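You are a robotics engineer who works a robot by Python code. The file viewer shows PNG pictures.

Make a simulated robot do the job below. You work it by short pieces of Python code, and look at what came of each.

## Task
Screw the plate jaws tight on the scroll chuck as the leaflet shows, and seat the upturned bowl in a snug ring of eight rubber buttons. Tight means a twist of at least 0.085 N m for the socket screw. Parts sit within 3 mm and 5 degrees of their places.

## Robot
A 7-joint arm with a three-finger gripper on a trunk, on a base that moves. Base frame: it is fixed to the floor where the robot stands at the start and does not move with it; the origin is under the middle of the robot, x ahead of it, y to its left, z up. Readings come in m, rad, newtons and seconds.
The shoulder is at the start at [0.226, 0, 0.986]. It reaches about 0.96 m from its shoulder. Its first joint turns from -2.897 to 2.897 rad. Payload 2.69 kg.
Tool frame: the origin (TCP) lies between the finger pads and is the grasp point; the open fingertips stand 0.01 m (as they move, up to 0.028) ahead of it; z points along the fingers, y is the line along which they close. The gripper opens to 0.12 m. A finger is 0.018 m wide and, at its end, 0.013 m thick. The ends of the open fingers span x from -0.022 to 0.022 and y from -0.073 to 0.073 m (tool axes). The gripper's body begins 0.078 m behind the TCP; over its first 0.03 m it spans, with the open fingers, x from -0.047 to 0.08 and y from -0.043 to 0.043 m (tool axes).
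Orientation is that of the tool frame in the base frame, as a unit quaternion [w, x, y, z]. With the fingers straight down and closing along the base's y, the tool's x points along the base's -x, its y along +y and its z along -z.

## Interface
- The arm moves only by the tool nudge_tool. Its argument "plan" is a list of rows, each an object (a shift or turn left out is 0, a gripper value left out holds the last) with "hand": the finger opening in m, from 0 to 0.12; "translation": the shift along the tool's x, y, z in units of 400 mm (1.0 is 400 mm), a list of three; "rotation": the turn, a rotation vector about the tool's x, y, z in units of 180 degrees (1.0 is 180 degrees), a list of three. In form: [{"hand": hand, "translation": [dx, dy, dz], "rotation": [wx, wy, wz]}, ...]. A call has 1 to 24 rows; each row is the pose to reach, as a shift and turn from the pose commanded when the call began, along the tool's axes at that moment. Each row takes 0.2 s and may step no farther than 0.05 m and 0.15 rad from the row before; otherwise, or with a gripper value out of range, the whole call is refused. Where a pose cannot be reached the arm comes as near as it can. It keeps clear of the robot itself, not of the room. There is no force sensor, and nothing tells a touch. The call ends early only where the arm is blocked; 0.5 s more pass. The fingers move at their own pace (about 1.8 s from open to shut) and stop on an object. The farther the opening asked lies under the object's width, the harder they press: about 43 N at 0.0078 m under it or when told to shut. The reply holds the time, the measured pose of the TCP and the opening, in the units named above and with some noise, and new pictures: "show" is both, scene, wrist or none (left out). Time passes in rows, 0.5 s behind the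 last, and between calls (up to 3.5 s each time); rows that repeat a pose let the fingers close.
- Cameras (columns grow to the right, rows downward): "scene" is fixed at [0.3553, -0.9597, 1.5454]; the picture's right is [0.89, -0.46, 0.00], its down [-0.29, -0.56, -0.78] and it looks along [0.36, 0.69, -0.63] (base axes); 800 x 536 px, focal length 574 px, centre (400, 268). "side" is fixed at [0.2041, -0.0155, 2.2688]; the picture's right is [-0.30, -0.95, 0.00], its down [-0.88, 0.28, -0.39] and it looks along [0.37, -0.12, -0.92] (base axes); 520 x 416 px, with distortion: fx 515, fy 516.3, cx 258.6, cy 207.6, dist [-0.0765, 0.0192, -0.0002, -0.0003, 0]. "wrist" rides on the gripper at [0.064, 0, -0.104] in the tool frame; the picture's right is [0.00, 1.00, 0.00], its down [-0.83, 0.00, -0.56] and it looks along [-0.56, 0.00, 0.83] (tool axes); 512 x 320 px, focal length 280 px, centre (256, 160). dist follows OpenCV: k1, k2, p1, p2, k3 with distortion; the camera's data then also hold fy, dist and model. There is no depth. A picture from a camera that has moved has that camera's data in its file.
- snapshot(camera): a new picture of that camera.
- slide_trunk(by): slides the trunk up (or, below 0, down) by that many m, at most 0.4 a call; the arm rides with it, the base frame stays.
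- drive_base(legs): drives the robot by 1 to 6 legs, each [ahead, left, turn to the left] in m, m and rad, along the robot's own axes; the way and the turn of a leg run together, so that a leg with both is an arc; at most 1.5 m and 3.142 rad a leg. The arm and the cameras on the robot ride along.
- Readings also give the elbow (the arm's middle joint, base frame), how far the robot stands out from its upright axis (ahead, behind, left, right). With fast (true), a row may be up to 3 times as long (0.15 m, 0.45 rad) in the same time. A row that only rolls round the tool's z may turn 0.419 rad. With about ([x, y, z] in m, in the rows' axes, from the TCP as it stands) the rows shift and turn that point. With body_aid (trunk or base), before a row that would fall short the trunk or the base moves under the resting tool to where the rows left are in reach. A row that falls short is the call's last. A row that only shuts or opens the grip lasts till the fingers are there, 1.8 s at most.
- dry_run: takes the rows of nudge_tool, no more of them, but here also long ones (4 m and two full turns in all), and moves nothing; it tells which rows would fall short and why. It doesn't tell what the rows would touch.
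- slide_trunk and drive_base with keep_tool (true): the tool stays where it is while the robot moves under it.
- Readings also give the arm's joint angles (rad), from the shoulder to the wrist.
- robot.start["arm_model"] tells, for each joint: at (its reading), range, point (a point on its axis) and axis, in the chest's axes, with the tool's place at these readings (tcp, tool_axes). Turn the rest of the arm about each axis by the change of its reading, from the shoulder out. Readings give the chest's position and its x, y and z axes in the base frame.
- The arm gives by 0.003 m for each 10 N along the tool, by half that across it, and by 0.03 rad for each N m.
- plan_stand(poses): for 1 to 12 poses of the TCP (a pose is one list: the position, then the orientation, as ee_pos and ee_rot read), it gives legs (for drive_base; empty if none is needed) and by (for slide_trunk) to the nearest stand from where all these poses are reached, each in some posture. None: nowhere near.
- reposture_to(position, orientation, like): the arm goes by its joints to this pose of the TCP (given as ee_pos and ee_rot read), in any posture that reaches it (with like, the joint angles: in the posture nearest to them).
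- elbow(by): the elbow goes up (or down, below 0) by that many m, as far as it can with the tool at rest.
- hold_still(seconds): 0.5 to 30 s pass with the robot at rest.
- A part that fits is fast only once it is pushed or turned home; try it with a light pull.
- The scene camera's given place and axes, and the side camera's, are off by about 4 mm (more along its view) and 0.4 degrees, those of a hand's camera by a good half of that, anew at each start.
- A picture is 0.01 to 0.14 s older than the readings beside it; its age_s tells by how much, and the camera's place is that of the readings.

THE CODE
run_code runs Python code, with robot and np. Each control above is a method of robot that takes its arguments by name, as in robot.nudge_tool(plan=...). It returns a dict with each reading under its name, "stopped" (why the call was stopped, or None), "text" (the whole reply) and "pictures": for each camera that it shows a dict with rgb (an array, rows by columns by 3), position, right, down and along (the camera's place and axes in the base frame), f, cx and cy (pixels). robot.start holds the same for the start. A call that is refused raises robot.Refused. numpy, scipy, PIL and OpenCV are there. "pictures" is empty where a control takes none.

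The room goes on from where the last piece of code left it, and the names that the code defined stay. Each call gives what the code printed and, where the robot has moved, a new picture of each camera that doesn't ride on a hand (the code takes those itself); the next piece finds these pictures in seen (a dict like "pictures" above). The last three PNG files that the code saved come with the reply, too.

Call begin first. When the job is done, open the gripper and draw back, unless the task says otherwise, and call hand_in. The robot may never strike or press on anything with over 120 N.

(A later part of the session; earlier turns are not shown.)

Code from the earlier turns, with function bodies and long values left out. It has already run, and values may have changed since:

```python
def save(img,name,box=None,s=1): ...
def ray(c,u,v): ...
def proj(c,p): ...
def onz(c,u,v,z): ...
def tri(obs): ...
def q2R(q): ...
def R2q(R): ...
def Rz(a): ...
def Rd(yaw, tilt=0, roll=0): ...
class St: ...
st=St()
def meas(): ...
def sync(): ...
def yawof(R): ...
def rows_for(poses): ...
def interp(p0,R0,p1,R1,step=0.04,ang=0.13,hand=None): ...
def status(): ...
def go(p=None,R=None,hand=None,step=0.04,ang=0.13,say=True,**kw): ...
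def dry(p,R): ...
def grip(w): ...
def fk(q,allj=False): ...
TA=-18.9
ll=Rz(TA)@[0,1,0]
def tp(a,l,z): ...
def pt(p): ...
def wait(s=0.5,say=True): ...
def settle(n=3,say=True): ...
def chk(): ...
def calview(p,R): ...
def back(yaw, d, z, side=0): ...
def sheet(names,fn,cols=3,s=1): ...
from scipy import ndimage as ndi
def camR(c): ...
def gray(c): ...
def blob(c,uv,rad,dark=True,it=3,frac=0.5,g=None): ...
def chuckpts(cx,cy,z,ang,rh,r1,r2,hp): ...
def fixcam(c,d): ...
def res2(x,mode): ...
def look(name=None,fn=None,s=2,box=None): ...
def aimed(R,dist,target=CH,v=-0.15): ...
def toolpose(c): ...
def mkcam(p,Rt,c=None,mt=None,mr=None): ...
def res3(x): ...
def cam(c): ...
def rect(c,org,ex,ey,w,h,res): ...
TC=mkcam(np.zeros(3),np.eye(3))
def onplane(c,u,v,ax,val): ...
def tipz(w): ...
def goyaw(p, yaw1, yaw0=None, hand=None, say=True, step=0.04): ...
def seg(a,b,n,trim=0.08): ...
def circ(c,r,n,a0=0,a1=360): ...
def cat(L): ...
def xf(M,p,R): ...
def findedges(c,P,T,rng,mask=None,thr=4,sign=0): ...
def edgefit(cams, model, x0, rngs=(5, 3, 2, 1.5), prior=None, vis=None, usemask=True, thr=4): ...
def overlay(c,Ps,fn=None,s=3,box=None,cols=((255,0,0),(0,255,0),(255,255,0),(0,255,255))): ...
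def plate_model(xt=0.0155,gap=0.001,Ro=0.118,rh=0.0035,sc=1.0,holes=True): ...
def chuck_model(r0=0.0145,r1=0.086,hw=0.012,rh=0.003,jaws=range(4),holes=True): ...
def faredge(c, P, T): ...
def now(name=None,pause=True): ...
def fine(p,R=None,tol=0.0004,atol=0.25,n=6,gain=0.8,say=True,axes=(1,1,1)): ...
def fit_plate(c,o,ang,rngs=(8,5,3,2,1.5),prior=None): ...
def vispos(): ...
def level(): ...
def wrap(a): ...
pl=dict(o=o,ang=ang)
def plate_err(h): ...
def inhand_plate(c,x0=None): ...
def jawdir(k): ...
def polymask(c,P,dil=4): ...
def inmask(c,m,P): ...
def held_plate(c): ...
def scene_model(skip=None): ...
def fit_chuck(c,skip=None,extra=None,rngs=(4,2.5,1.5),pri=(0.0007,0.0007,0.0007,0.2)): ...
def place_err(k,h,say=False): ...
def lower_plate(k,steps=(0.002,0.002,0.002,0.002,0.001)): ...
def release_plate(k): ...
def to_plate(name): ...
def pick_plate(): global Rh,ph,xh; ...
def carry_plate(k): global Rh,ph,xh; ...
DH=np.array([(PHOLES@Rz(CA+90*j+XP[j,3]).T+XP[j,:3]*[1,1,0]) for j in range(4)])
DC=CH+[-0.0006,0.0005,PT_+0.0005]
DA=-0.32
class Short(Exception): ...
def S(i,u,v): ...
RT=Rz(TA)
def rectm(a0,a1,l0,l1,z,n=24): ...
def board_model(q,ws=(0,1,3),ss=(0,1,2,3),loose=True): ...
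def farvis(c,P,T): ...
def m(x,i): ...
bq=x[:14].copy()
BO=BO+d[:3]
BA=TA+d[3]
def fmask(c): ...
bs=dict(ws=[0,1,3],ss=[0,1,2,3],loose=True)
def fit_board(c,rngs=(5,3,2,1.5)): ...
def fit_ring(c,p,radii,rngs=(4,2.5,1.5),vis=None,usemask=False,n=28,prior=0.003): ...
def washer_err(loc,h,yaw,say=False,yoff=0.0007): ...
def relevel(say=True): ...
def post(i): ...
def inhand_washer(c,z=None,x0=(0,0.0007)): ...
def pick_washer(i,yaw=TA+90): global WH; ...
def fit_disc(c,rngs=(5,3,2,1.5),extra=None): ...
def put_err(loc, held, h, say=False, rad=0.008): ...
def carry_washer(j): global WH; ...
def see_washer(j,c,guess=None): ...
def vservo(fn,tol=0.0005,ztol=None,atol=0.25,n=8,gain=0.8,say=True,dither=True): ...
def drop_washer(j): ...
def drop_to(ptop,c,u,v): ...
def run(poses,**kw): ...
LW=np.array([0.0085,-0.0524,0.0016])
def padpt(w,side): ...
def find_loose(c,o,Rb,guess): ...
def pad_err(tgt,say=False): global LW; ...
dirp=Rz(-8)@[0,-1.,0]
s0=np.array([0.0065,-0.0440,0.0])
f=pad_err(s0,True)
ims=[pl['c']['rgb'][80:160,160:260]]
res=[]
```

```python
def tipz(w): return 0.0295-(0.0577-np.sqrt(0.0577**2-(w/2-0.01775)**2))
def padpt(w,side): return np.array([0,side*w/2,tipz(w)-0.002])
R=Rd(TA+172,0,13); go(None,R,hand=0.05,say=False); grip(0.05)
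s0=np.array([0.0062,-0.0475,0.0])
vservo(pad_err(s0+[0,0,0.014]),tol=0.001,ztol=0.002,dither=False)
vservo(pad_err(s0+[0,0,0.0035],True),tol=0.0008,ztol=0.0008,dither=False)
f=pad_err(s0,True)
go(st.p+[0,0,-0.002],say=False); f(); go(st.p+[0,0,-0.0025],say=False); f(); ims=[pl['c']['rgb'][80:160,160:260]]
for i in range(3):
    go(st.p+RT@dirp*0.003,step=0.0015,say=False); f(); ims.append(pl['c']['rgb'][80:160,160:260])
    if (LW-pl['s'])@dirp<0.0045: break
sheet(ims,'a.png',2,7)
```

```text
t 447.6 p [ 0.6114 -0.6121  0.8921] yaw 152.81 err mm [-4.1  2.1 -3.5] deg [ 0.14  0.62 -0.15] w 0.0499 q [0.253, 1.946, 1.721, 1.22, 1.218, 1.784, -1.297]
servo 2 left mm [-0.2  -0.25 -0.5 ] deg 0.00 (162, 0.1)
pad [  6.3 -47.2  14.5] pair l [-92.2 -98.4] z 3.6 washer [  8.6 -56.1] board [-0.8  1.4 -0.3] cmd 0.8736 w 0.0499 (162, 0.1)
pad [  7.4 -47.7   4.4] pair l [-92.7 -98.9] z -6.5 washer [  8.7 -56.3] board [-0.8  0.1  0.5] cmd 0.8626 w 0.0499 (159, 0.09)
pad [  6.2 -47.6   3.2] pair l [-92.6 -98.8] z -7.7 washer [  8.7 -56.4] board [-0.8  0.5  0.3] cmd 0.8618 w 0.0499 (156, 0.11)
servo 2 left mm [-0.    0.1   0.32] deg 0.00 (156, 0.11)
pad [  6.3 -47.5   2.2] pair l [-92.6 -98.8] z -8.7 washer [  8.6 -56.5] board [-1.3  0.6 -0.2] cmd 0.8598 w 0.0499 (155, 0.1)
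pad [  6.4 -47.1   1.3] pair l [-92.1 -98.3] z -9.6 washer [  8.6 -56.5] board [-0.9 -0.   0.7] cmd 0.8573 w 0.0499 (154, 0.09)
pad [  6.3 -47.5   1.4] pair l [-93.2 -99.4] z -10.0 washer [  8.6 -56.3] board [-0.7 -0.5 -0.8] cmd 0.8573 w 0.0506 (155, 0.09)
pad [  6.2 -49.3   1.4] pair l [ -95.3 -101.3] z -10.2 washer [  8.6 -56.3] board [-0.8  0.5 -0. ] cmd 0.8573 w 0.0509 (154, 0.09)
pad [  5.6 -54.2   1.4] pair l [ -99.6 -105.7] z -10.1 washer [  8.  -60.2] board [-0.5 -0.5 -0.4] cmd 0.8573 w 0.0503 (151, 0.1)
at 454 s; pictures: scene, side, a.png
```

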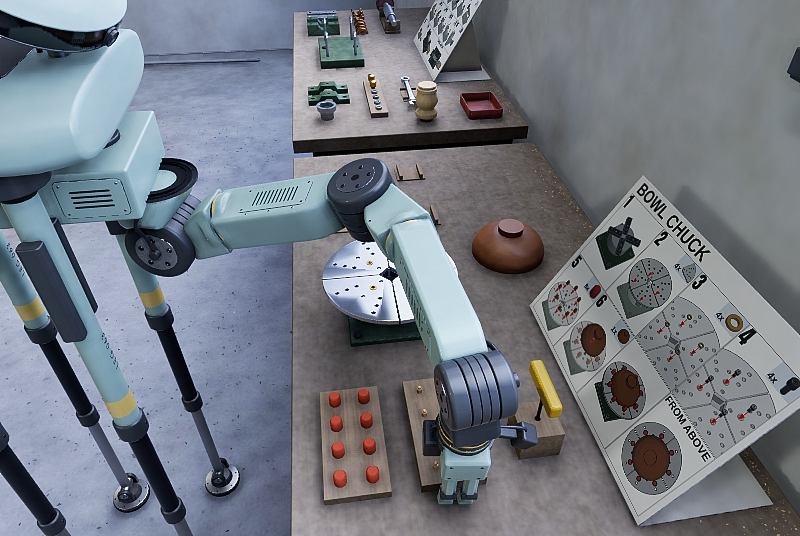

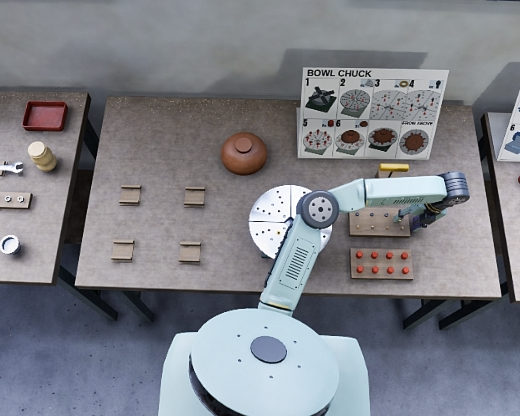

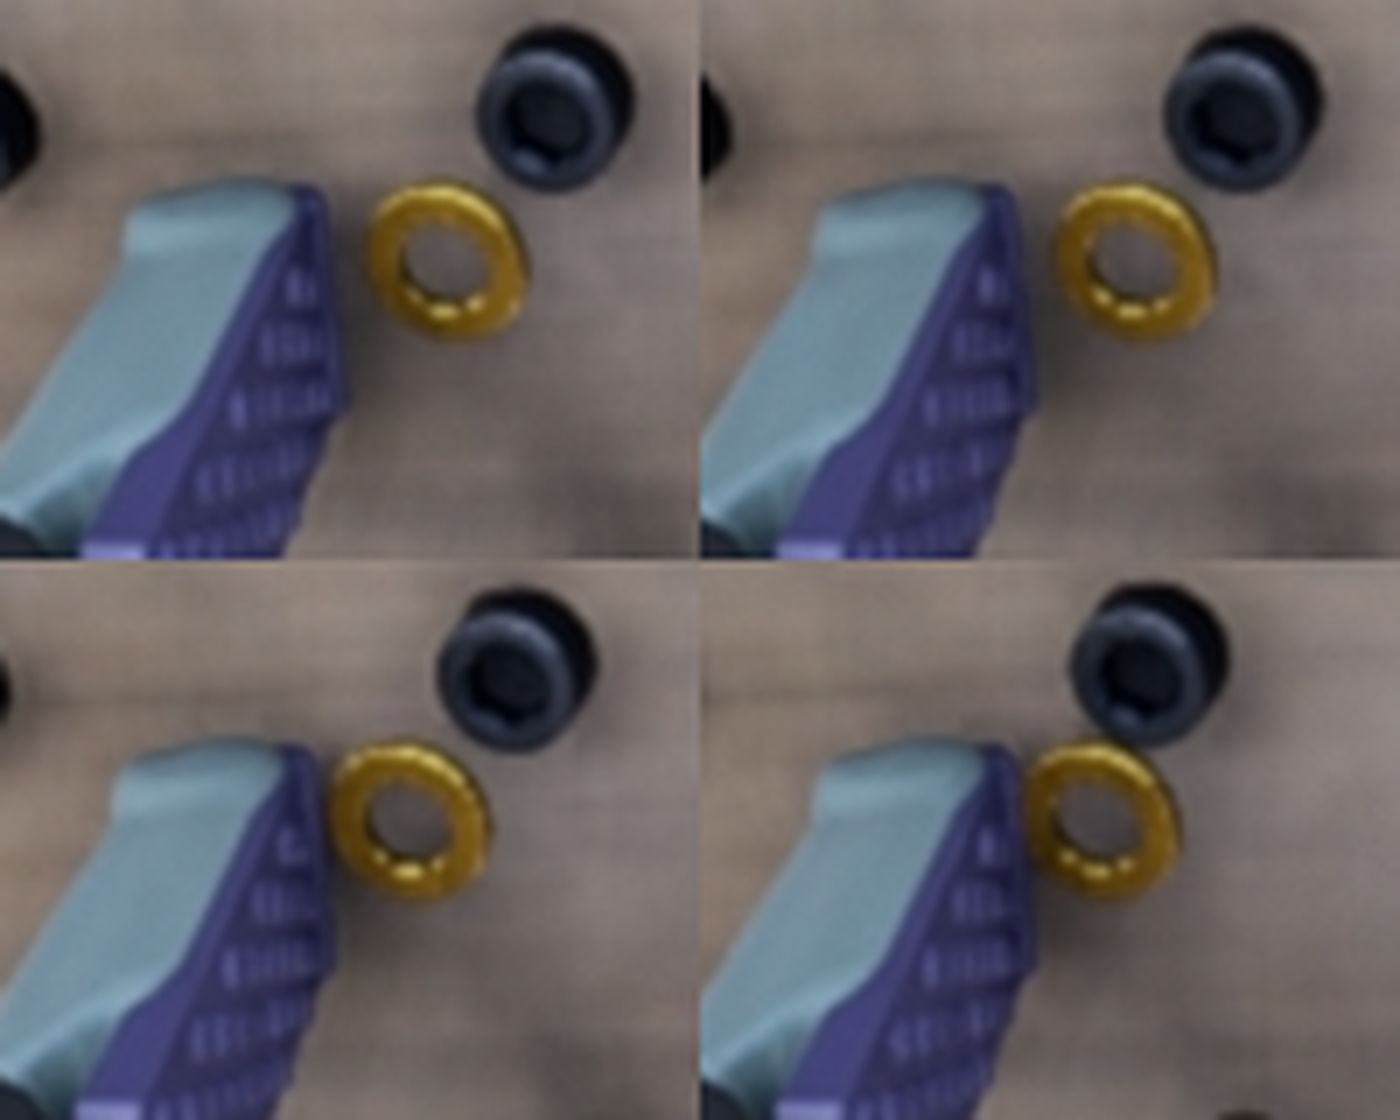

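```python
ims=[]
for i in range(10):
    go(st.p+RT@(dirp*0.0025+[0,0,0]),step=0.00125,say=False); f(); ims.append(pl['c']['rgb'][80:160,160:260])
    if (LW-pl['s'])@dirp<0.0045 or LW[1]<-0.0795: break
sheet(ims[-4:],'a.png',2,7)
```

```text
pad [  5.3 -56.9   1.6] pair l [-102.3 -108.4] z -9.7 washer [  7.8 -62.7] board [-1.  -0.1 -1. ] cmd 0.8573 w 0.0503 (143, 0.1)
pad [  4.8 -59.1   1.7] pair l [-104.5 -110.7] z -9.6 washer [  7.6 -65.4] board [-1.2 -0.2 -0.3] cmd 0.8573 w 0.0503 (142, 0.08)
pad [  4.5 -61.5   2.1] pair l [-107.4 -113.6] z -9.3 washer [  7.  -67.1] board [-0.8  0.4 -0.3] cmd 0.8573 w 0.0508 (130, 0.1)
pad [  4.1 -64.1   2.4] pair l [-109.6 -115.8] z -9.0 washer [  7.  -70.1] board [ 0.6  0.5 -0.8] cmd 0.8573 w 0.0505 (120, 0.09)
pad [  3.8 -67.4   2.2] pair l [-113.  -119.1] z -9.2 washer [  6.4 -72.9] board [-0.3 -0.3 -0.2] cmd 0.8573 w 0.0505 (110, 0.1)
pad [  3.7 -69.2   2.5] pair l [-114.8 -120.9] z -8.9 washer [  6.2 -74.6] board [-0.1  0.6 -0.3] cmd 0.8573 w 0.0505 (105, 0.1)
pad [  3.5 -71.5   2.5] pair l [-117.1 -123.2] z -8.7 washer [  6. -77.] board [-0.9  0.5 -0.4] cmd 0.8573 w 0.0505 (102, 0.1)
pad [  3.2 -74.    2.6] pair l [-119.6 -125.7] z -8.7 washer [  6.5 -79.7] board [-0.3  0.8 -0.2] cmd 0.8573 w 0.0505 (102, 0.09)
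at 461 s; pictures: scene, side, a.png
```

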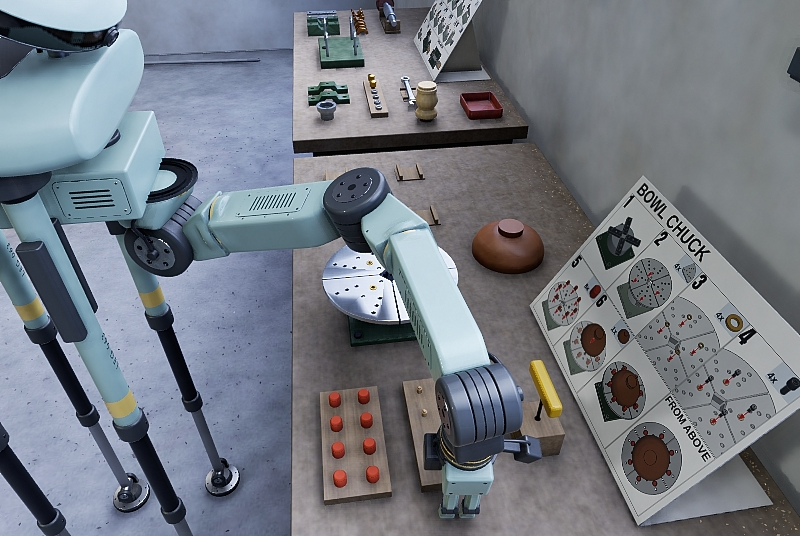

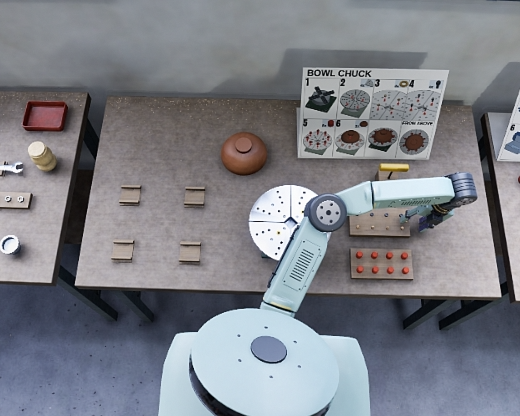

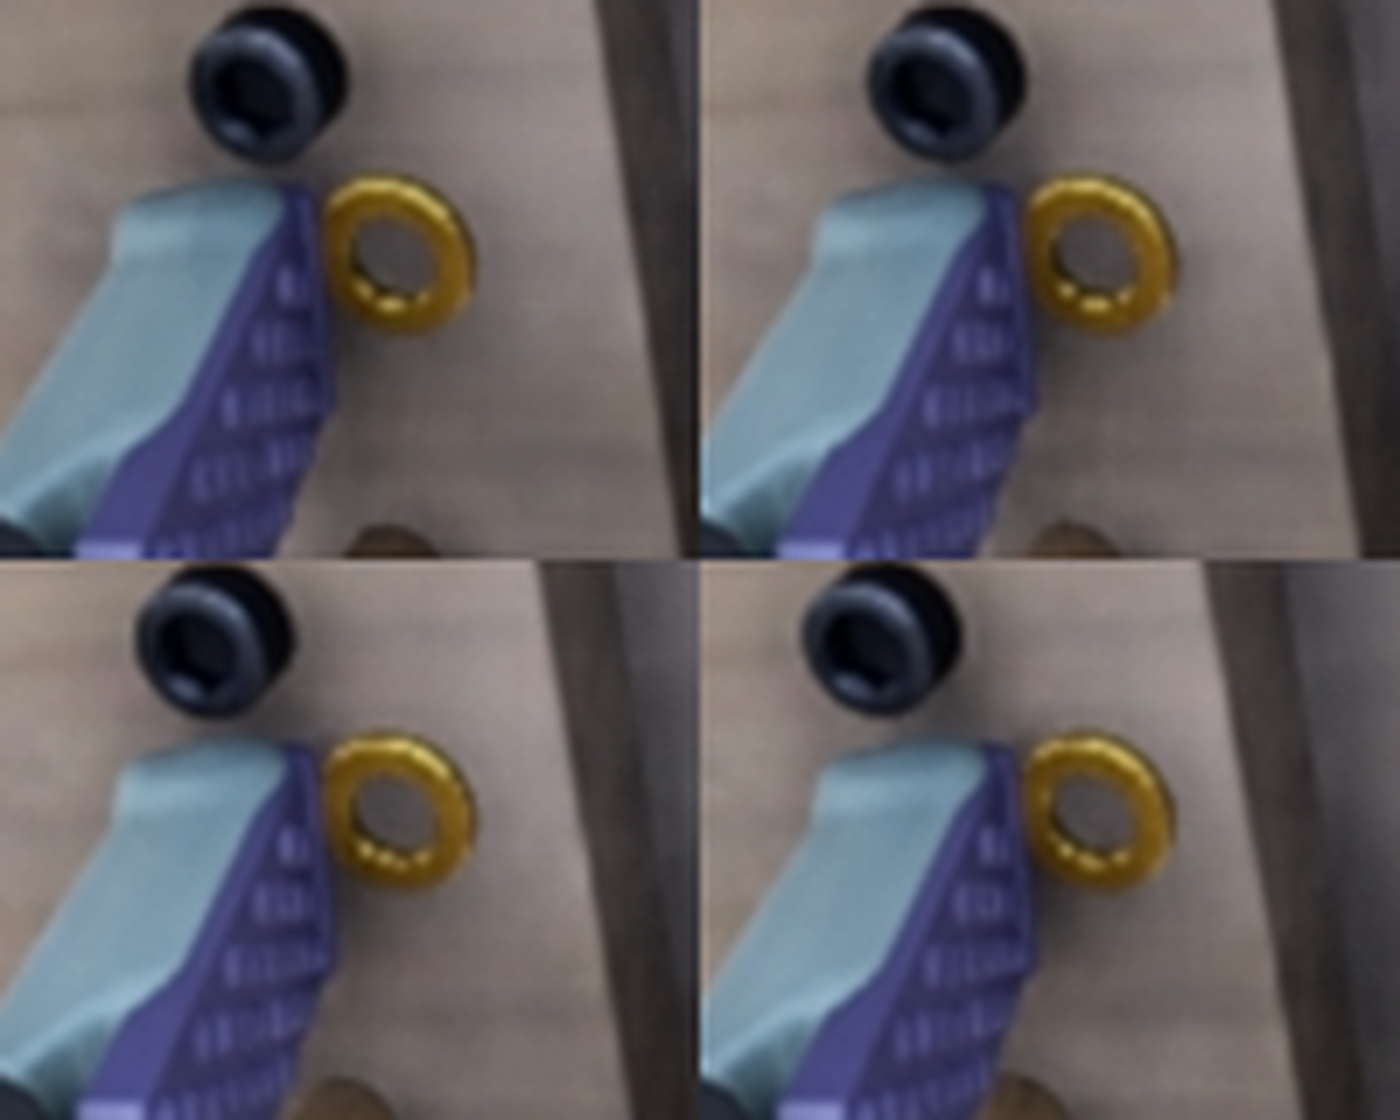

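```python
for i in range(2):
    go(st.p+RT@(dirp*0.0024),step=0.0012,say=False); f()
go(st.p+RT@(-dirp*0.003)+[0,0,0.002],step=0.002,say=False); go(st.p+[0,0,0.008],step=0.004,say=False); f()
go(st.p+[0,0,0.015],say=False); go(st.p+ll*0.03+[0,0,0.005],Rd(TA+180,0,0),hand=0.07,say=False); grip(0.07)
c=now(); bs['ss']=[0,1,2]; o,Rb=fit_board(c); LW=find_loose(c,o,Rb,LW); print(LW*1e3,edgefit.info)
for i in range(4):
    q=fit_ring(c,o+Rb@[bq[4],(1.5-i)*bq[13],bq[6]],(0.005,),vis=farvis); print(i,(Rb.T@(q-o))*1e3)
overlay(c,pl['show'],'a.png',3);
```

```text
pad [  2.9 -76.7   2.5] pair l [-122.3 -128.5] z -8.8 washer [  5.3 -82. ] board [-0.2  1.  -0.6] cmd 0.8573 w 0.0505 (99, 0.09)
pad [  2.7 -78.9   2.6] pair l [-124.6 -130.7] z -8.8 washer [  6.  -84.5] board [-0.5  0.1 -0.3] cmd 0.8573 w 0.0505 (97, 0.09)
pad [  2.9 -76.2   9.1] pair l [-121.3 -127.5] z -1.8 washer [  5.1 -84.2] board [-0.4 -0.1 -1. ] cmd 0.8673 w 0.05 (102, 0.09)
t 465.9 p [ 0.6121 -0.6056  0.8887] yaw 161.00 err mm [-2.5  1.8  1.4] deg [ 0.28  0.3  -0.1 ] w 0.0699 q [0.072, 1.934, 1.628, 1.415, 1.197, 1.574, -1.478]
[  4.9925 -84.1804   1.6   ] (121, 0.09)
0 [21.0035 66.1951  5.33  ]
1 [20.8641 22.0659  5.33  ]
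2 [ 20.8188 -22.1705   5.33  ]
3 [ 20.3134 -67.179    5.33  ]
at 466 s; pictures: scene, side, a.png
```

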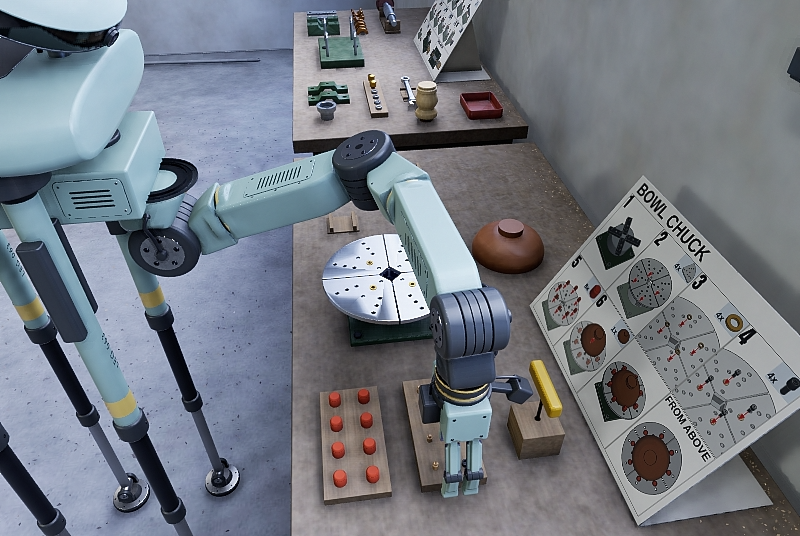

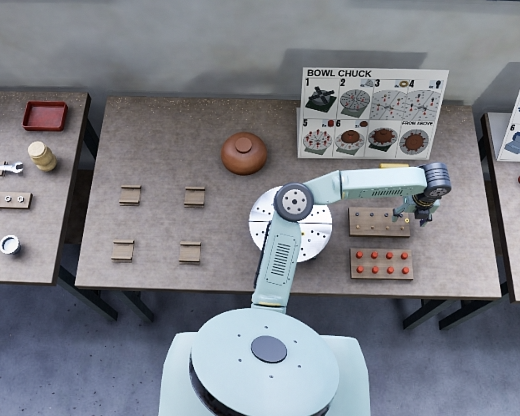

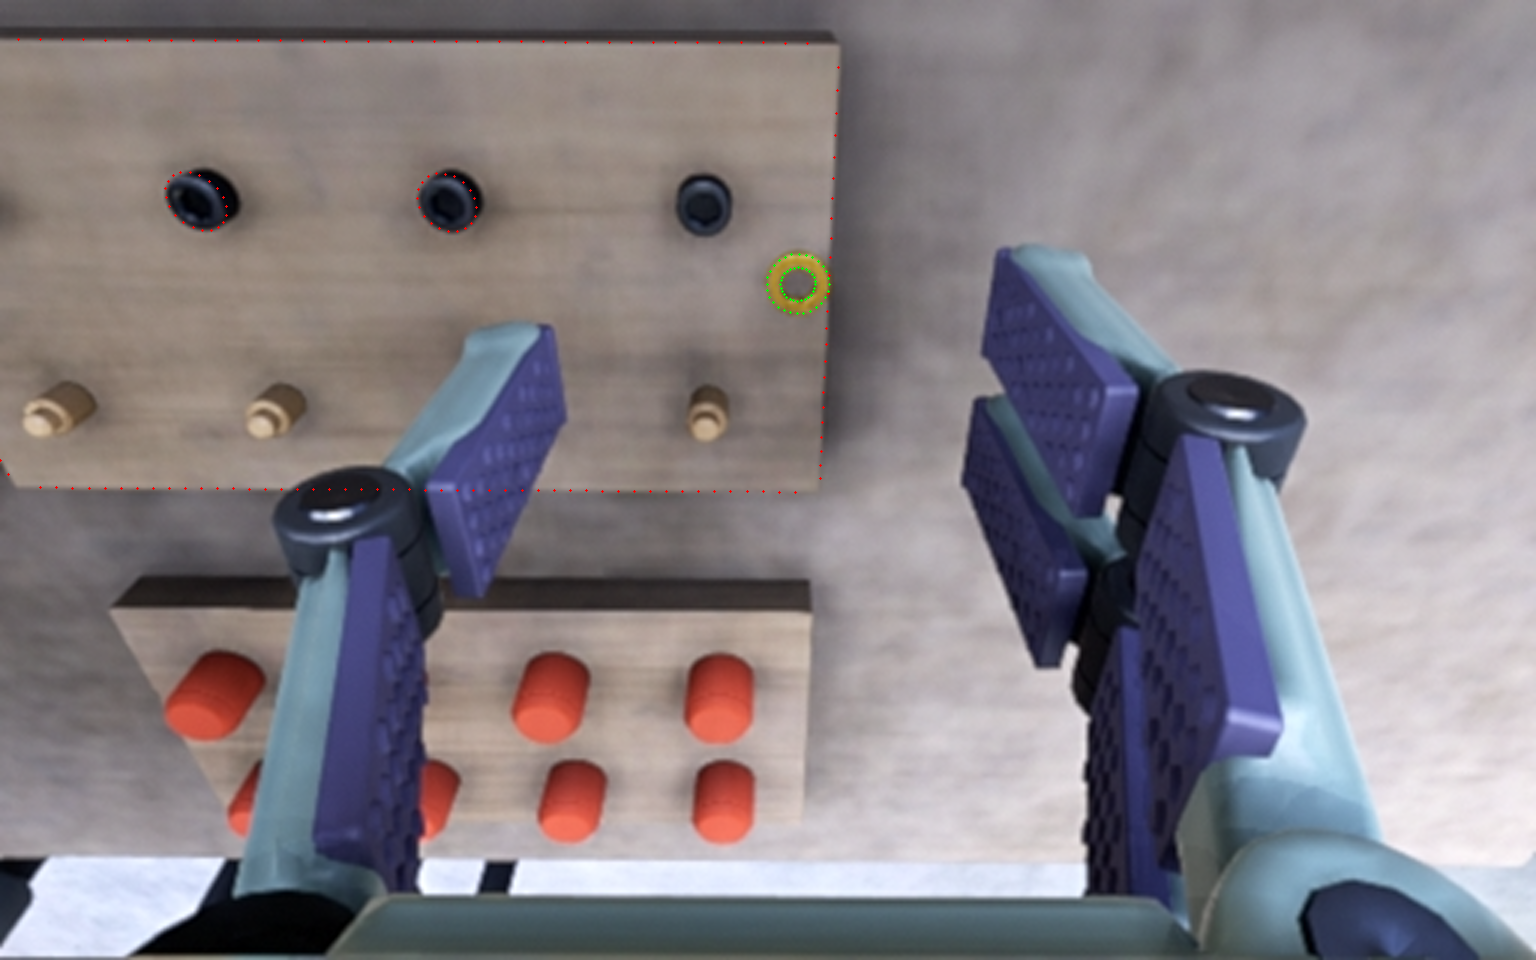

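```python
SP=[np.array([bq[4],(1.5-i)*bq[13],bq[6]]) for i in range(4)]; SP[3]=np.array([0.02031,-0.06718,bq[6]])
def board_model(q,ws=(),ss=(0,1,2,3),loose=False):
    L=[rectm(q[0],q[1],-q[2],q[2],0)]
    for i in ws: L+= [circ(post(i),q[7],20)]
    for i in ss: L+= [circ(SP[i],q[9],20)]
    return cat(L)
bs['ss']=[0,1,2,3]
R=Rd(TA+180,0,22); s0=np.array([0.0046,-0.0763,0.0])
ptcp=BO+Rz(BA)@s0-R@padpt(0.018,-1); print(pt(ptcp),dry(ptcp,R))
go(ptcp+[0,0,0.03],R,hand=0.018); grip(0.018)
vservo(pad_err(s0+[0,0,0.012],True),tol=0.0008,ztol=0.002,dither=False)
vservo(pad_err(s0+[0,0,0.004],True),tol=0.0006,ztol=0.001)
overlay(pl['c'],pl['show'],'a.png',3);
```

```text
[ 0.7806 -0.392   0.8588] every row is in reach
t 467.9 p [ 0.6092 -0.6224  0.8893] yaw 160.79 err mm [-2.4  1.3  0.5] deg [ 0.16  0.39 -0.13] w 0.0182 q [0.424, 1.913, 1.827, 0.983, 1.222, 1.936, -1.346]
t 468.1 p [ 0.6092 -0.6224  0.8894] yaw 160.79 err mm [-2.4  1.3  0.6] deg [ 0.16  0.39 -0.13] w 0.0182 q [0.424, 1.913, 1.827, 0.984, 1.222, 1.934, -1.346]
pad [  2.4 -75.8  30.5] pair l [-92.7 -92.7] z 23.9 washer [  6.2 -82.2] board [-0.5  0.3  0.2] cmd 0.8888 w 0.0182 (156, 0.08)
pad [  4.1 -75.2  10.9] pair l [-92.  -92.1] z 4.2 washer [  5.  -84.3] board [-1.4  0.3 -0.2] cmd 0.8703 w 0.0182 (160, 0.11)
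pad [  3.7 -77.3  12.2] pair l [-94.2 -94.2] z 5.7 washer [  5.  -84.2] board [-0.7  0.7 -0.7] cmd 0.8711 w 0.0182 (157, 0.09)
pad [  4.  -76.1  12. ] pair l [-92.9 -93. ] z 5.4 washer [  4.9 -84.2] board [-0.7 -0.1 -0.6] cmd 0.8710 w 0.0182 (159, 0.09)
servo 3 left mm [ 0.53 -0.44  0.01] deg 0.00 (159, 0.09)
pad [  4.  -76.1  12. ] pair l [-92.9 -93. ] z 5.4 washer [  4.9 -84.2] board [-0.7 -0.1 -0.6] cmd 0.8710 w 0.0182 (159, 0.09)
pad [  5.  -76.4   4.5] pair l [-93.3 -93.3] z -2.2 washer [  4.9 -84.2] board [-1.  -0.5 -1. ] cmd 0.8630 w 0.0182 (157, 0.09)
servo 1 left mm [-0.35  0.2  -0.46] deg 0.00 (157, 0.09)
at 471 s; pictures: scene, side, a.png
```

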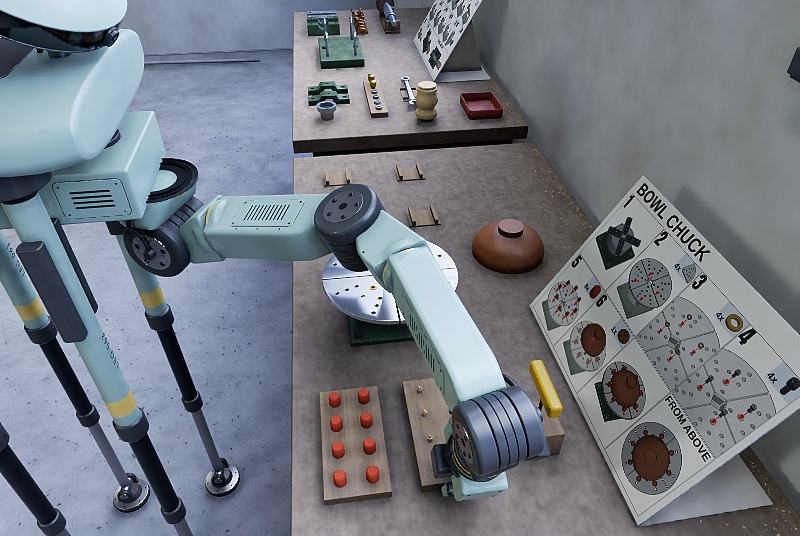

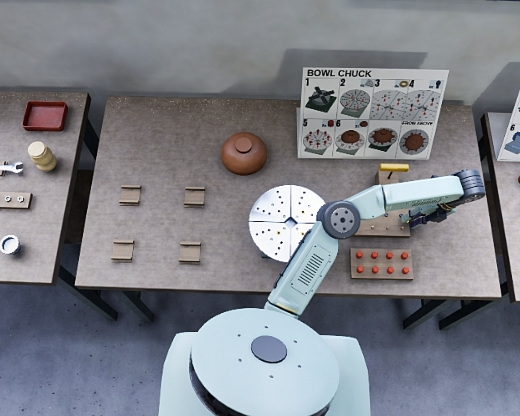

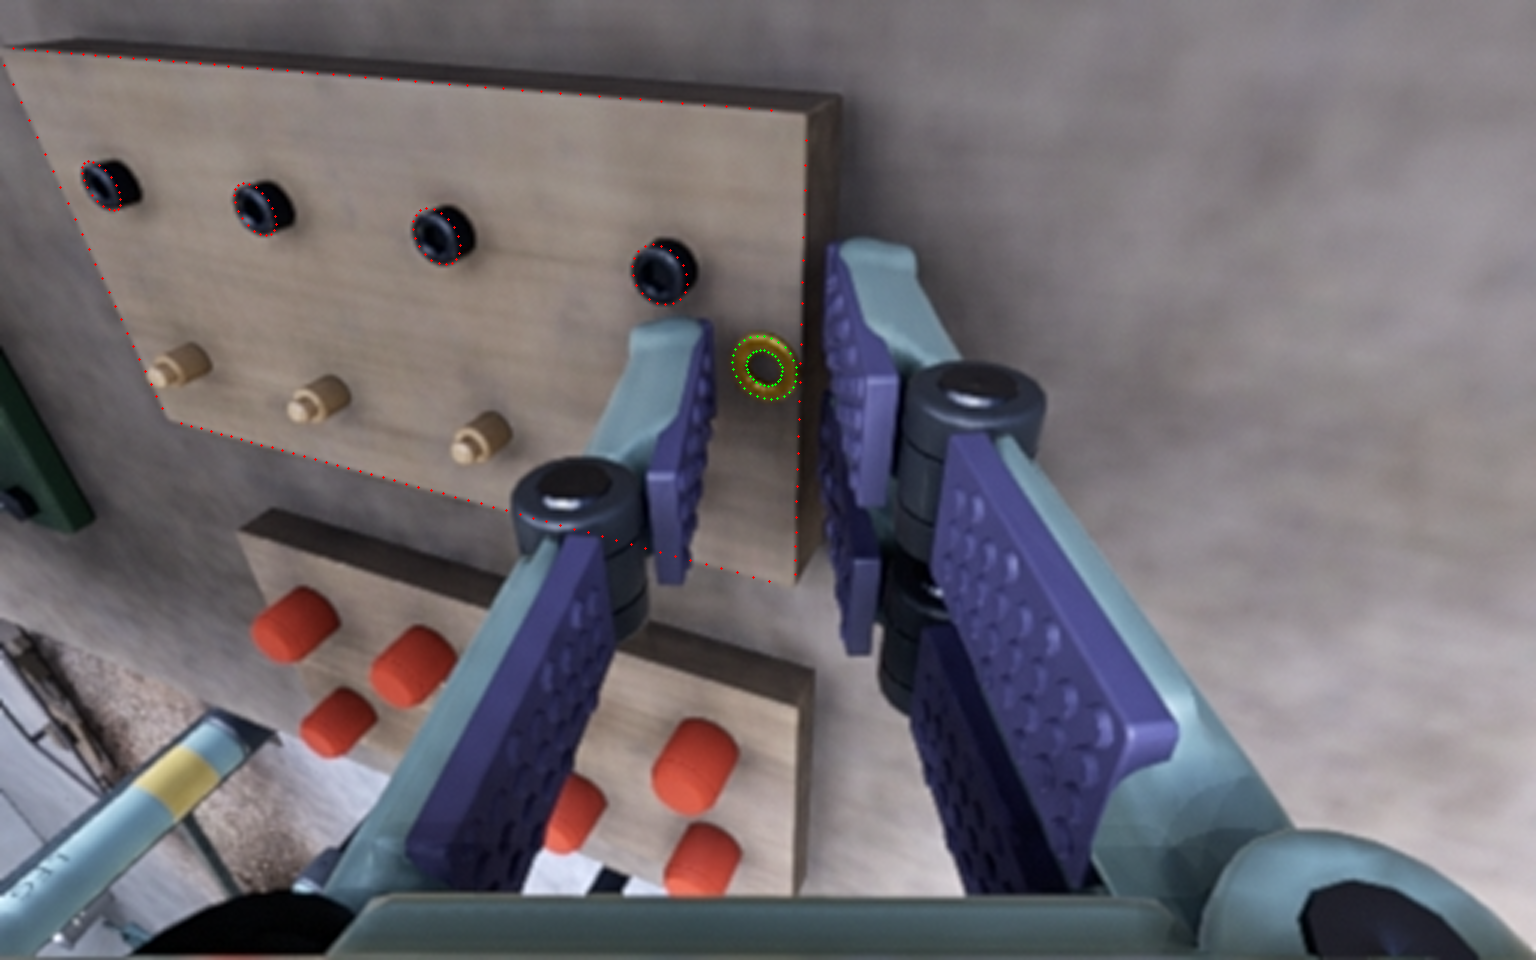

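```python
f=pad_err(s0+[0,-0.0006,0],True); e,_=f()
for dz in (0.002,0.0015,0.0012,0.0012,0.001):
    go(st.p+[0.5*e[0]*(pl['s'][2]>0.0015),0.5*e[1]*(pl['s'][2]>0.0015),-dz],say=False); e,_=f()
ims=[pl['c']['rgb'][85:165,206:306]]
grip(0.014); f(); ims.append(pl['c']['rgb'][85:165,206:306])
sheet(ims,'a.png',2,7)
```

```text
pad [  5.  -76.4   4.5] pair l [-93.2 -93.3] z -2.2 washer [  4.9 -84.2] board [-1.  -0.5 -1. ] cmd 0.8630 w 0.0182 (157, 0.09)
pad [  4.8 -76.3   3.1] pair l [-93.2 -93.2] z -3.5 washer [  5.  -84.2] board [-0.7 -0.3 -1.9] cmd 0.8610 w 0.0182 (155, 0.09)
pad [  4.7 -76.5   1.5] pair l [-93.4 -93.4] z -5.1 washer [  5.  -84.2] board [-1.  -1.2 -0.8] cmd 0.8595 w 0.0182 (154, 0.1)
pad [  4.7 -76.5   1.4] pair l [-93.4 -93.4] z -5.3 washer [  5.  -84.3] board [-1.2 -1.  -0.7] cmd 0.8583 w 0.0182 (154, 0.09)
pad [  4.5 -76.5   1.5] pair l [-93.4 -93.4] z -5.2 washer [  5.  -84.2] board [-1.3 -1.  -0.8] cmd 0.8571 w 0.0182 (154, 0.1)
pad [  4.5 -76.5   1.4] pair l [-93.4 -93.4] z -5.4 washer [  5.1 -84.2] board [-1.3 -1.  -0.7] cmd 0.8561 w 0.0182 (155, 0.1)
t 473.2 p [ 0.6123 -0.6219  0.8594] yaw 160.95 err mm [-2.3  4.5  3.3] deg [ 0.57 -0.04 -0.09] w 0.0153 q [0.421, 1.876, 1.847, 1.005, 1.244, 1.897, -1.361]
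pad [  4.3 -76.2   1. ] pair l [-90.3 -90.4] z -4.8 washer [  5.1 -84.2] board [-0.1  0.2 -0.4] cmd 0.8561 w 0.0153 (157, 0.09)
at 473 s; pictures: scene, side, a.png
```

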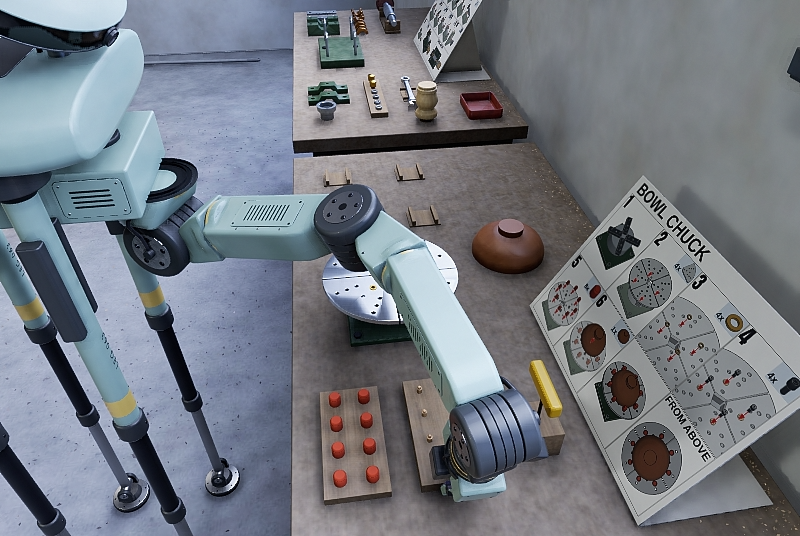

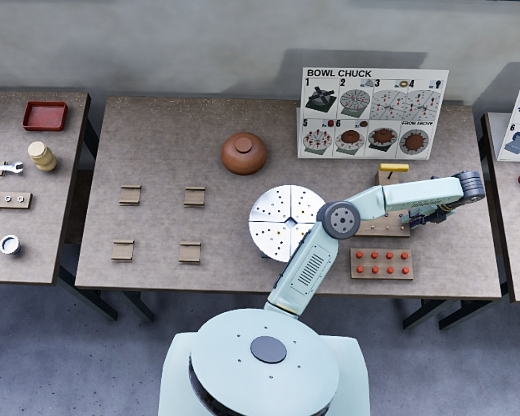

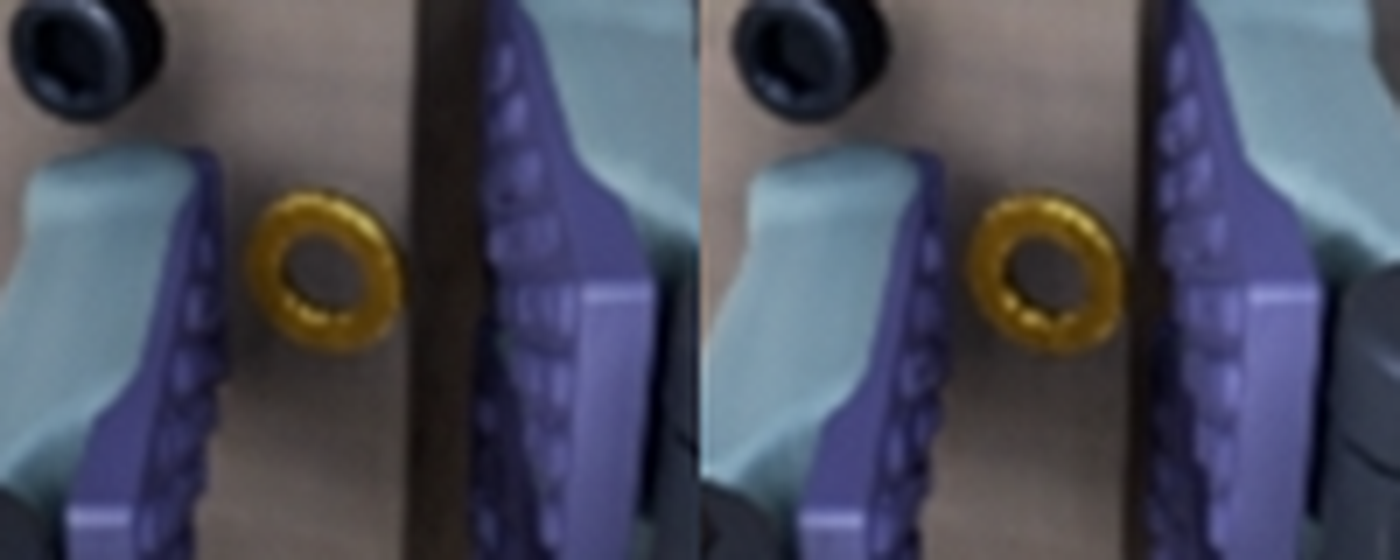

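```python
go(st.p+[0,0,0.002],say=False); f()
go(st.p-ll*0.0015,say=False); f(); ims=[pl['c']['rgb'][85:165,206:306]]
go(st.p-ll*0.001,say=False); f(); ims.append(pl['c']['rgb'][85:165,206:306])
sheet(ims,'a.png',2,7)
```

```text
pad [  4.4 -76.3   1.1] pair l [-90.4 -90.5] z -4.7 washer [  5.1 -84.3] board [-0.1  0.2 -0.6] cmd 0.8581 w 0.0153 (158, 0.08)
pad [  4.9 -79.3   1.5] pair l [-92. -92.] z -3.7 washer [  5.1 -85.2] board [-0.2 -0.4 -0.9] cmd 0.8581 w 0.0138 (156, 0.09)
pad [  4.7 -79.9   1.1] pair l [-92.6 -92.6] z -4.1 washer [  5.1 -86.1] board [-0.5  0.7 -0.8] cmd 0.8581 w 0.0138 (156, 0.09)
at 475 s; pictures: scene, side, a.png
```

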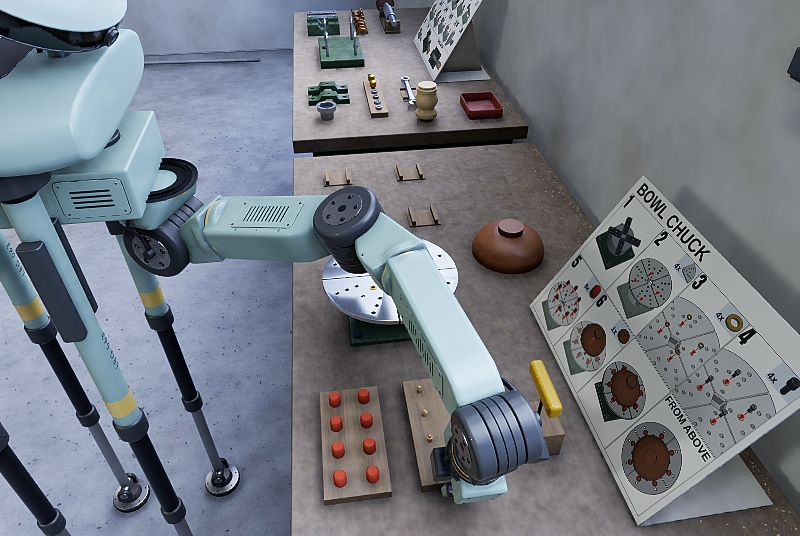

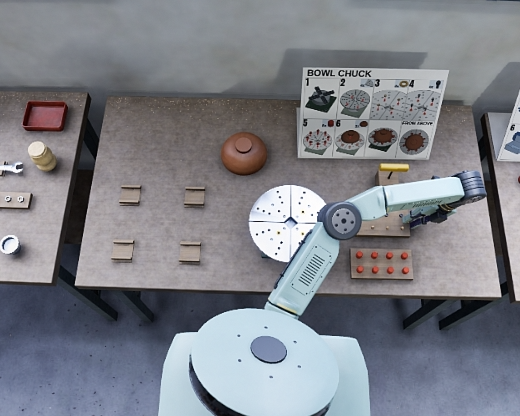

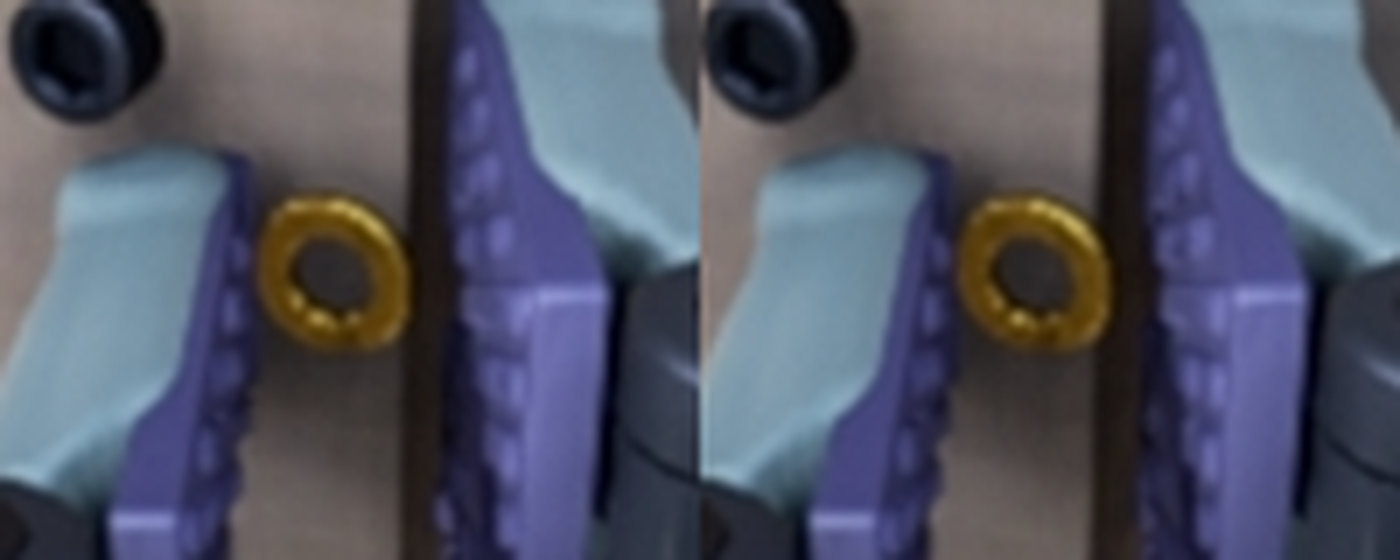

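```python
grip(0.007); f(); ims=[pl['c']['rgb'][85:165,206:306]]
go(st.p+[0,0,0.003]-ll*0.0005,step=0.0015,say=False); f(); ims.append(pl['c']['rgb'][85:165,206:306])
go(st.p+[0,0,0.002],step=0.001,say=False); f(); ims.append(pl['c']['rgb'][85:165,206:306])
sheet(ims,'a.png',2,7)
```

```text
t 475.9 p [ 0.6099 -0.6262  0.8622] yaw 160.94 err mm [-3.9  2.5  4.1] deg [ 0.14  0.26 -0.04] w 0.0015 q [0.433, 1.874, 1.845, 0.983, 1.243, 1.899, -1.353]
pad [  4.2 -89.    2.2] pair l [-90.3 -90.4] z 1.8 washer None board [-0.3  1.1 -0.3] cmd 0.8581 w 0.0015 (152, 0.09)
pad [  4.3 -88.9   2.3] pair l [-90.3 -90.3] z 1.9 washer None board [-0.5  1.1 -0.1] cmd 0.8611 w 0.0015 (153, 0.08)
pad [  4.3 -89.    2.4] pair l [-90.4 -90.4] z 2.0 washer None board [-0.5  1.1 -0.1] cmd 0.8631 w 0.0015 (153, 0.08)
at 477 s; pictures: scene, side, a.png
```

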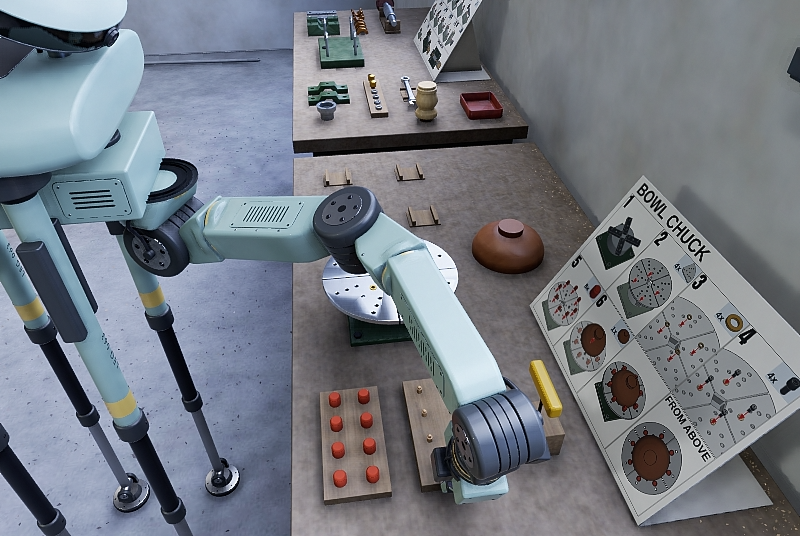

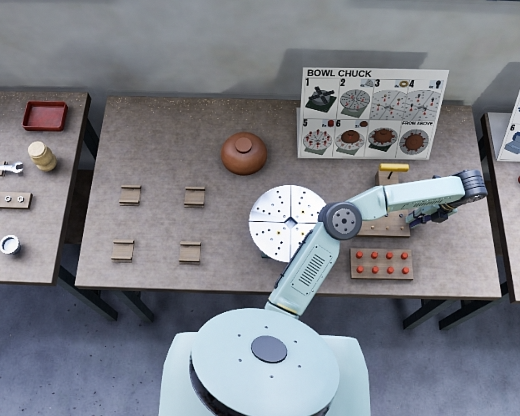

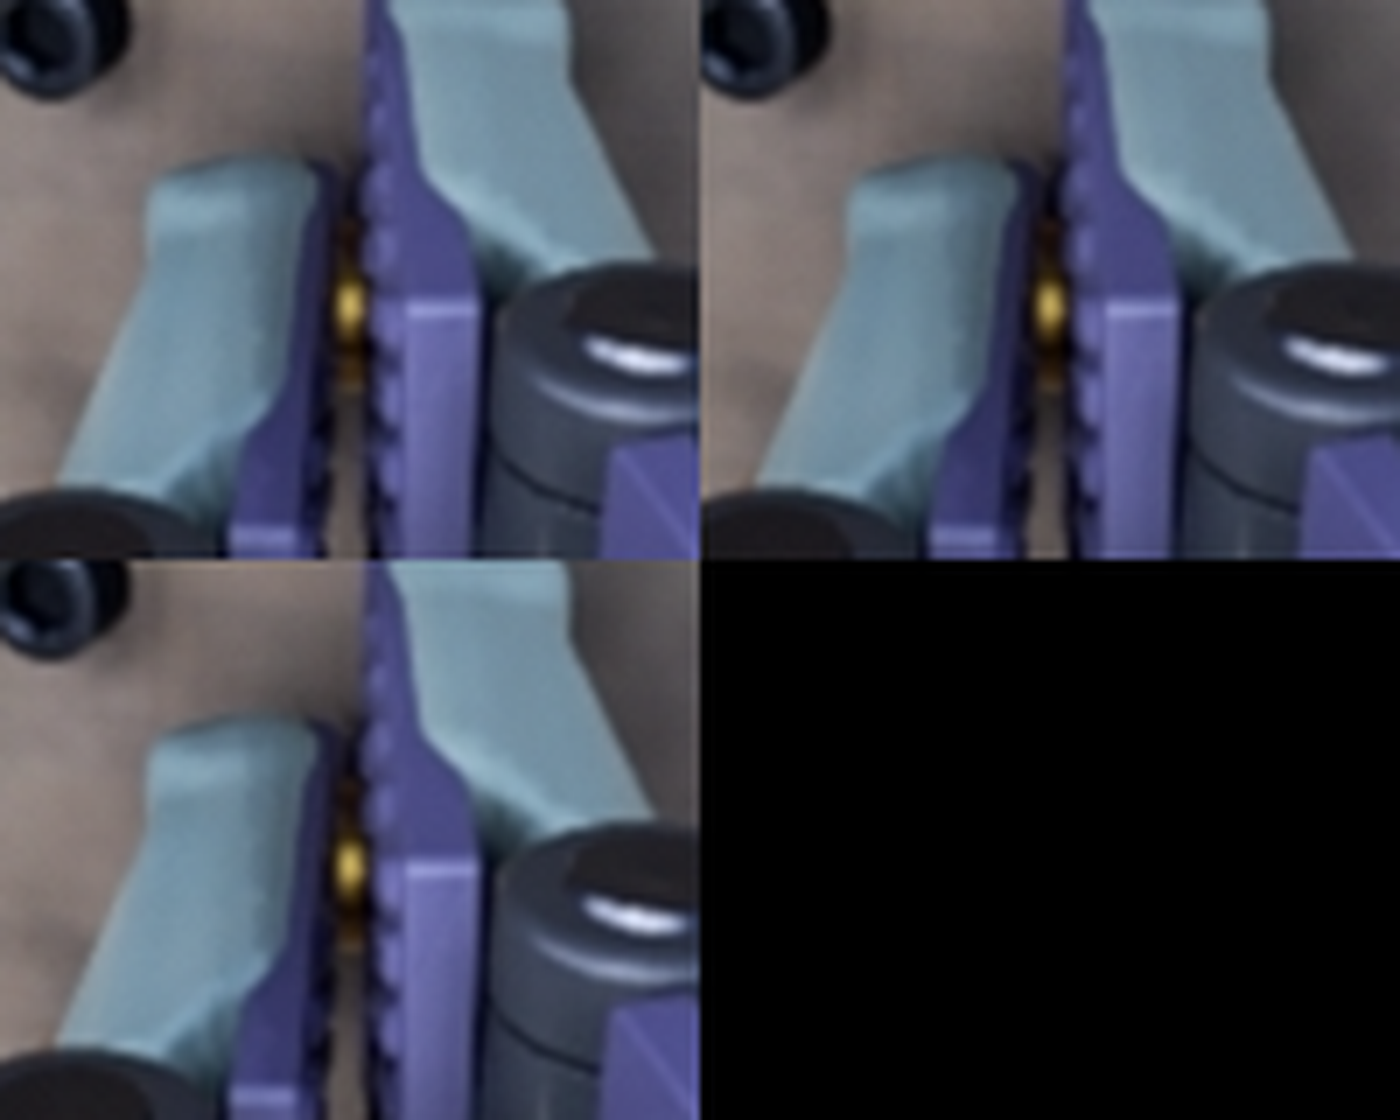

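```python
go(st.p+[0,0,0.006],step=0.002); f(); ims=[pl['c']['rgb'][95:165,226:286]]
go(st.p+[0,0,0.02],step=0.005); go(st.p+[0,0,0.01]+ll*0.02,Rd(TA+180),step=0.01,ang=0.08); c=now(); ims.append(c['rgb'][95:165,226:286])
if st.r['gripper_width']>0.001:
    go([*st.p[:2],0.985],step=0.02,say=False); tg_=DC+Rz(DA)@DH[0,1]
    go([*tg_[:2],0.985],step=0.025); c=now(); ims.append(c['rgb'][95:165,226:286]); o,Rb=fit_disc(c); overlay(c,pl['show'],'b.png',2)
sheet(ims,'a.png',3,8)
```

```text
t 478.4 p [ 0.6104 -0.6274  0.8687] yaw 160.89 err mm [-3.2  1.8 -0.4] deg [ 0.18  0.48 -0.  ] w 0.0015 q [0.433, 1.883, 1.84, 0.976, 1.236, 1.911, -1.349]
pad [  4.7 -87.9   9.4] pair l [-89.4 -89.3] z 9.0 washer None board [-0.8 -0.5 -0.6] cmd 0.8691 w 0.0015 (157, 0.09)
t 479.8 p [ 0.6118 -0.6264  0.8892] yaw 160.87 err mm [-1.8  2.8  0.1] deg [0.08 0.61 0.02] w 0.0015 q [0.442, 1.908, 1.831, 0.948, 1.229, 1.943, -1.332]
t 481.4 p [ 0.6169 -0.6079  0.9007] yaw 161.36 err mm [-3.2  2.4  1.6] deg [0.15 0.21 0.26] w 0.0015 q [0.073, 1.95, 1.627, 1.388, 1.183, 1.588, -1.461]
t 487.0 p [ 0.728  -0.2413  0.9829] yaw 161.36 err mm [-3.3  2.5 -2.1] deg [0.04 0.23 0.26] w 0.0015 q [-0.988, 1.888, 1.127, 1.967, 1.087, 1.831, -1.121]
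at 488 s; pictures: scene, side, b.png, a.png
```

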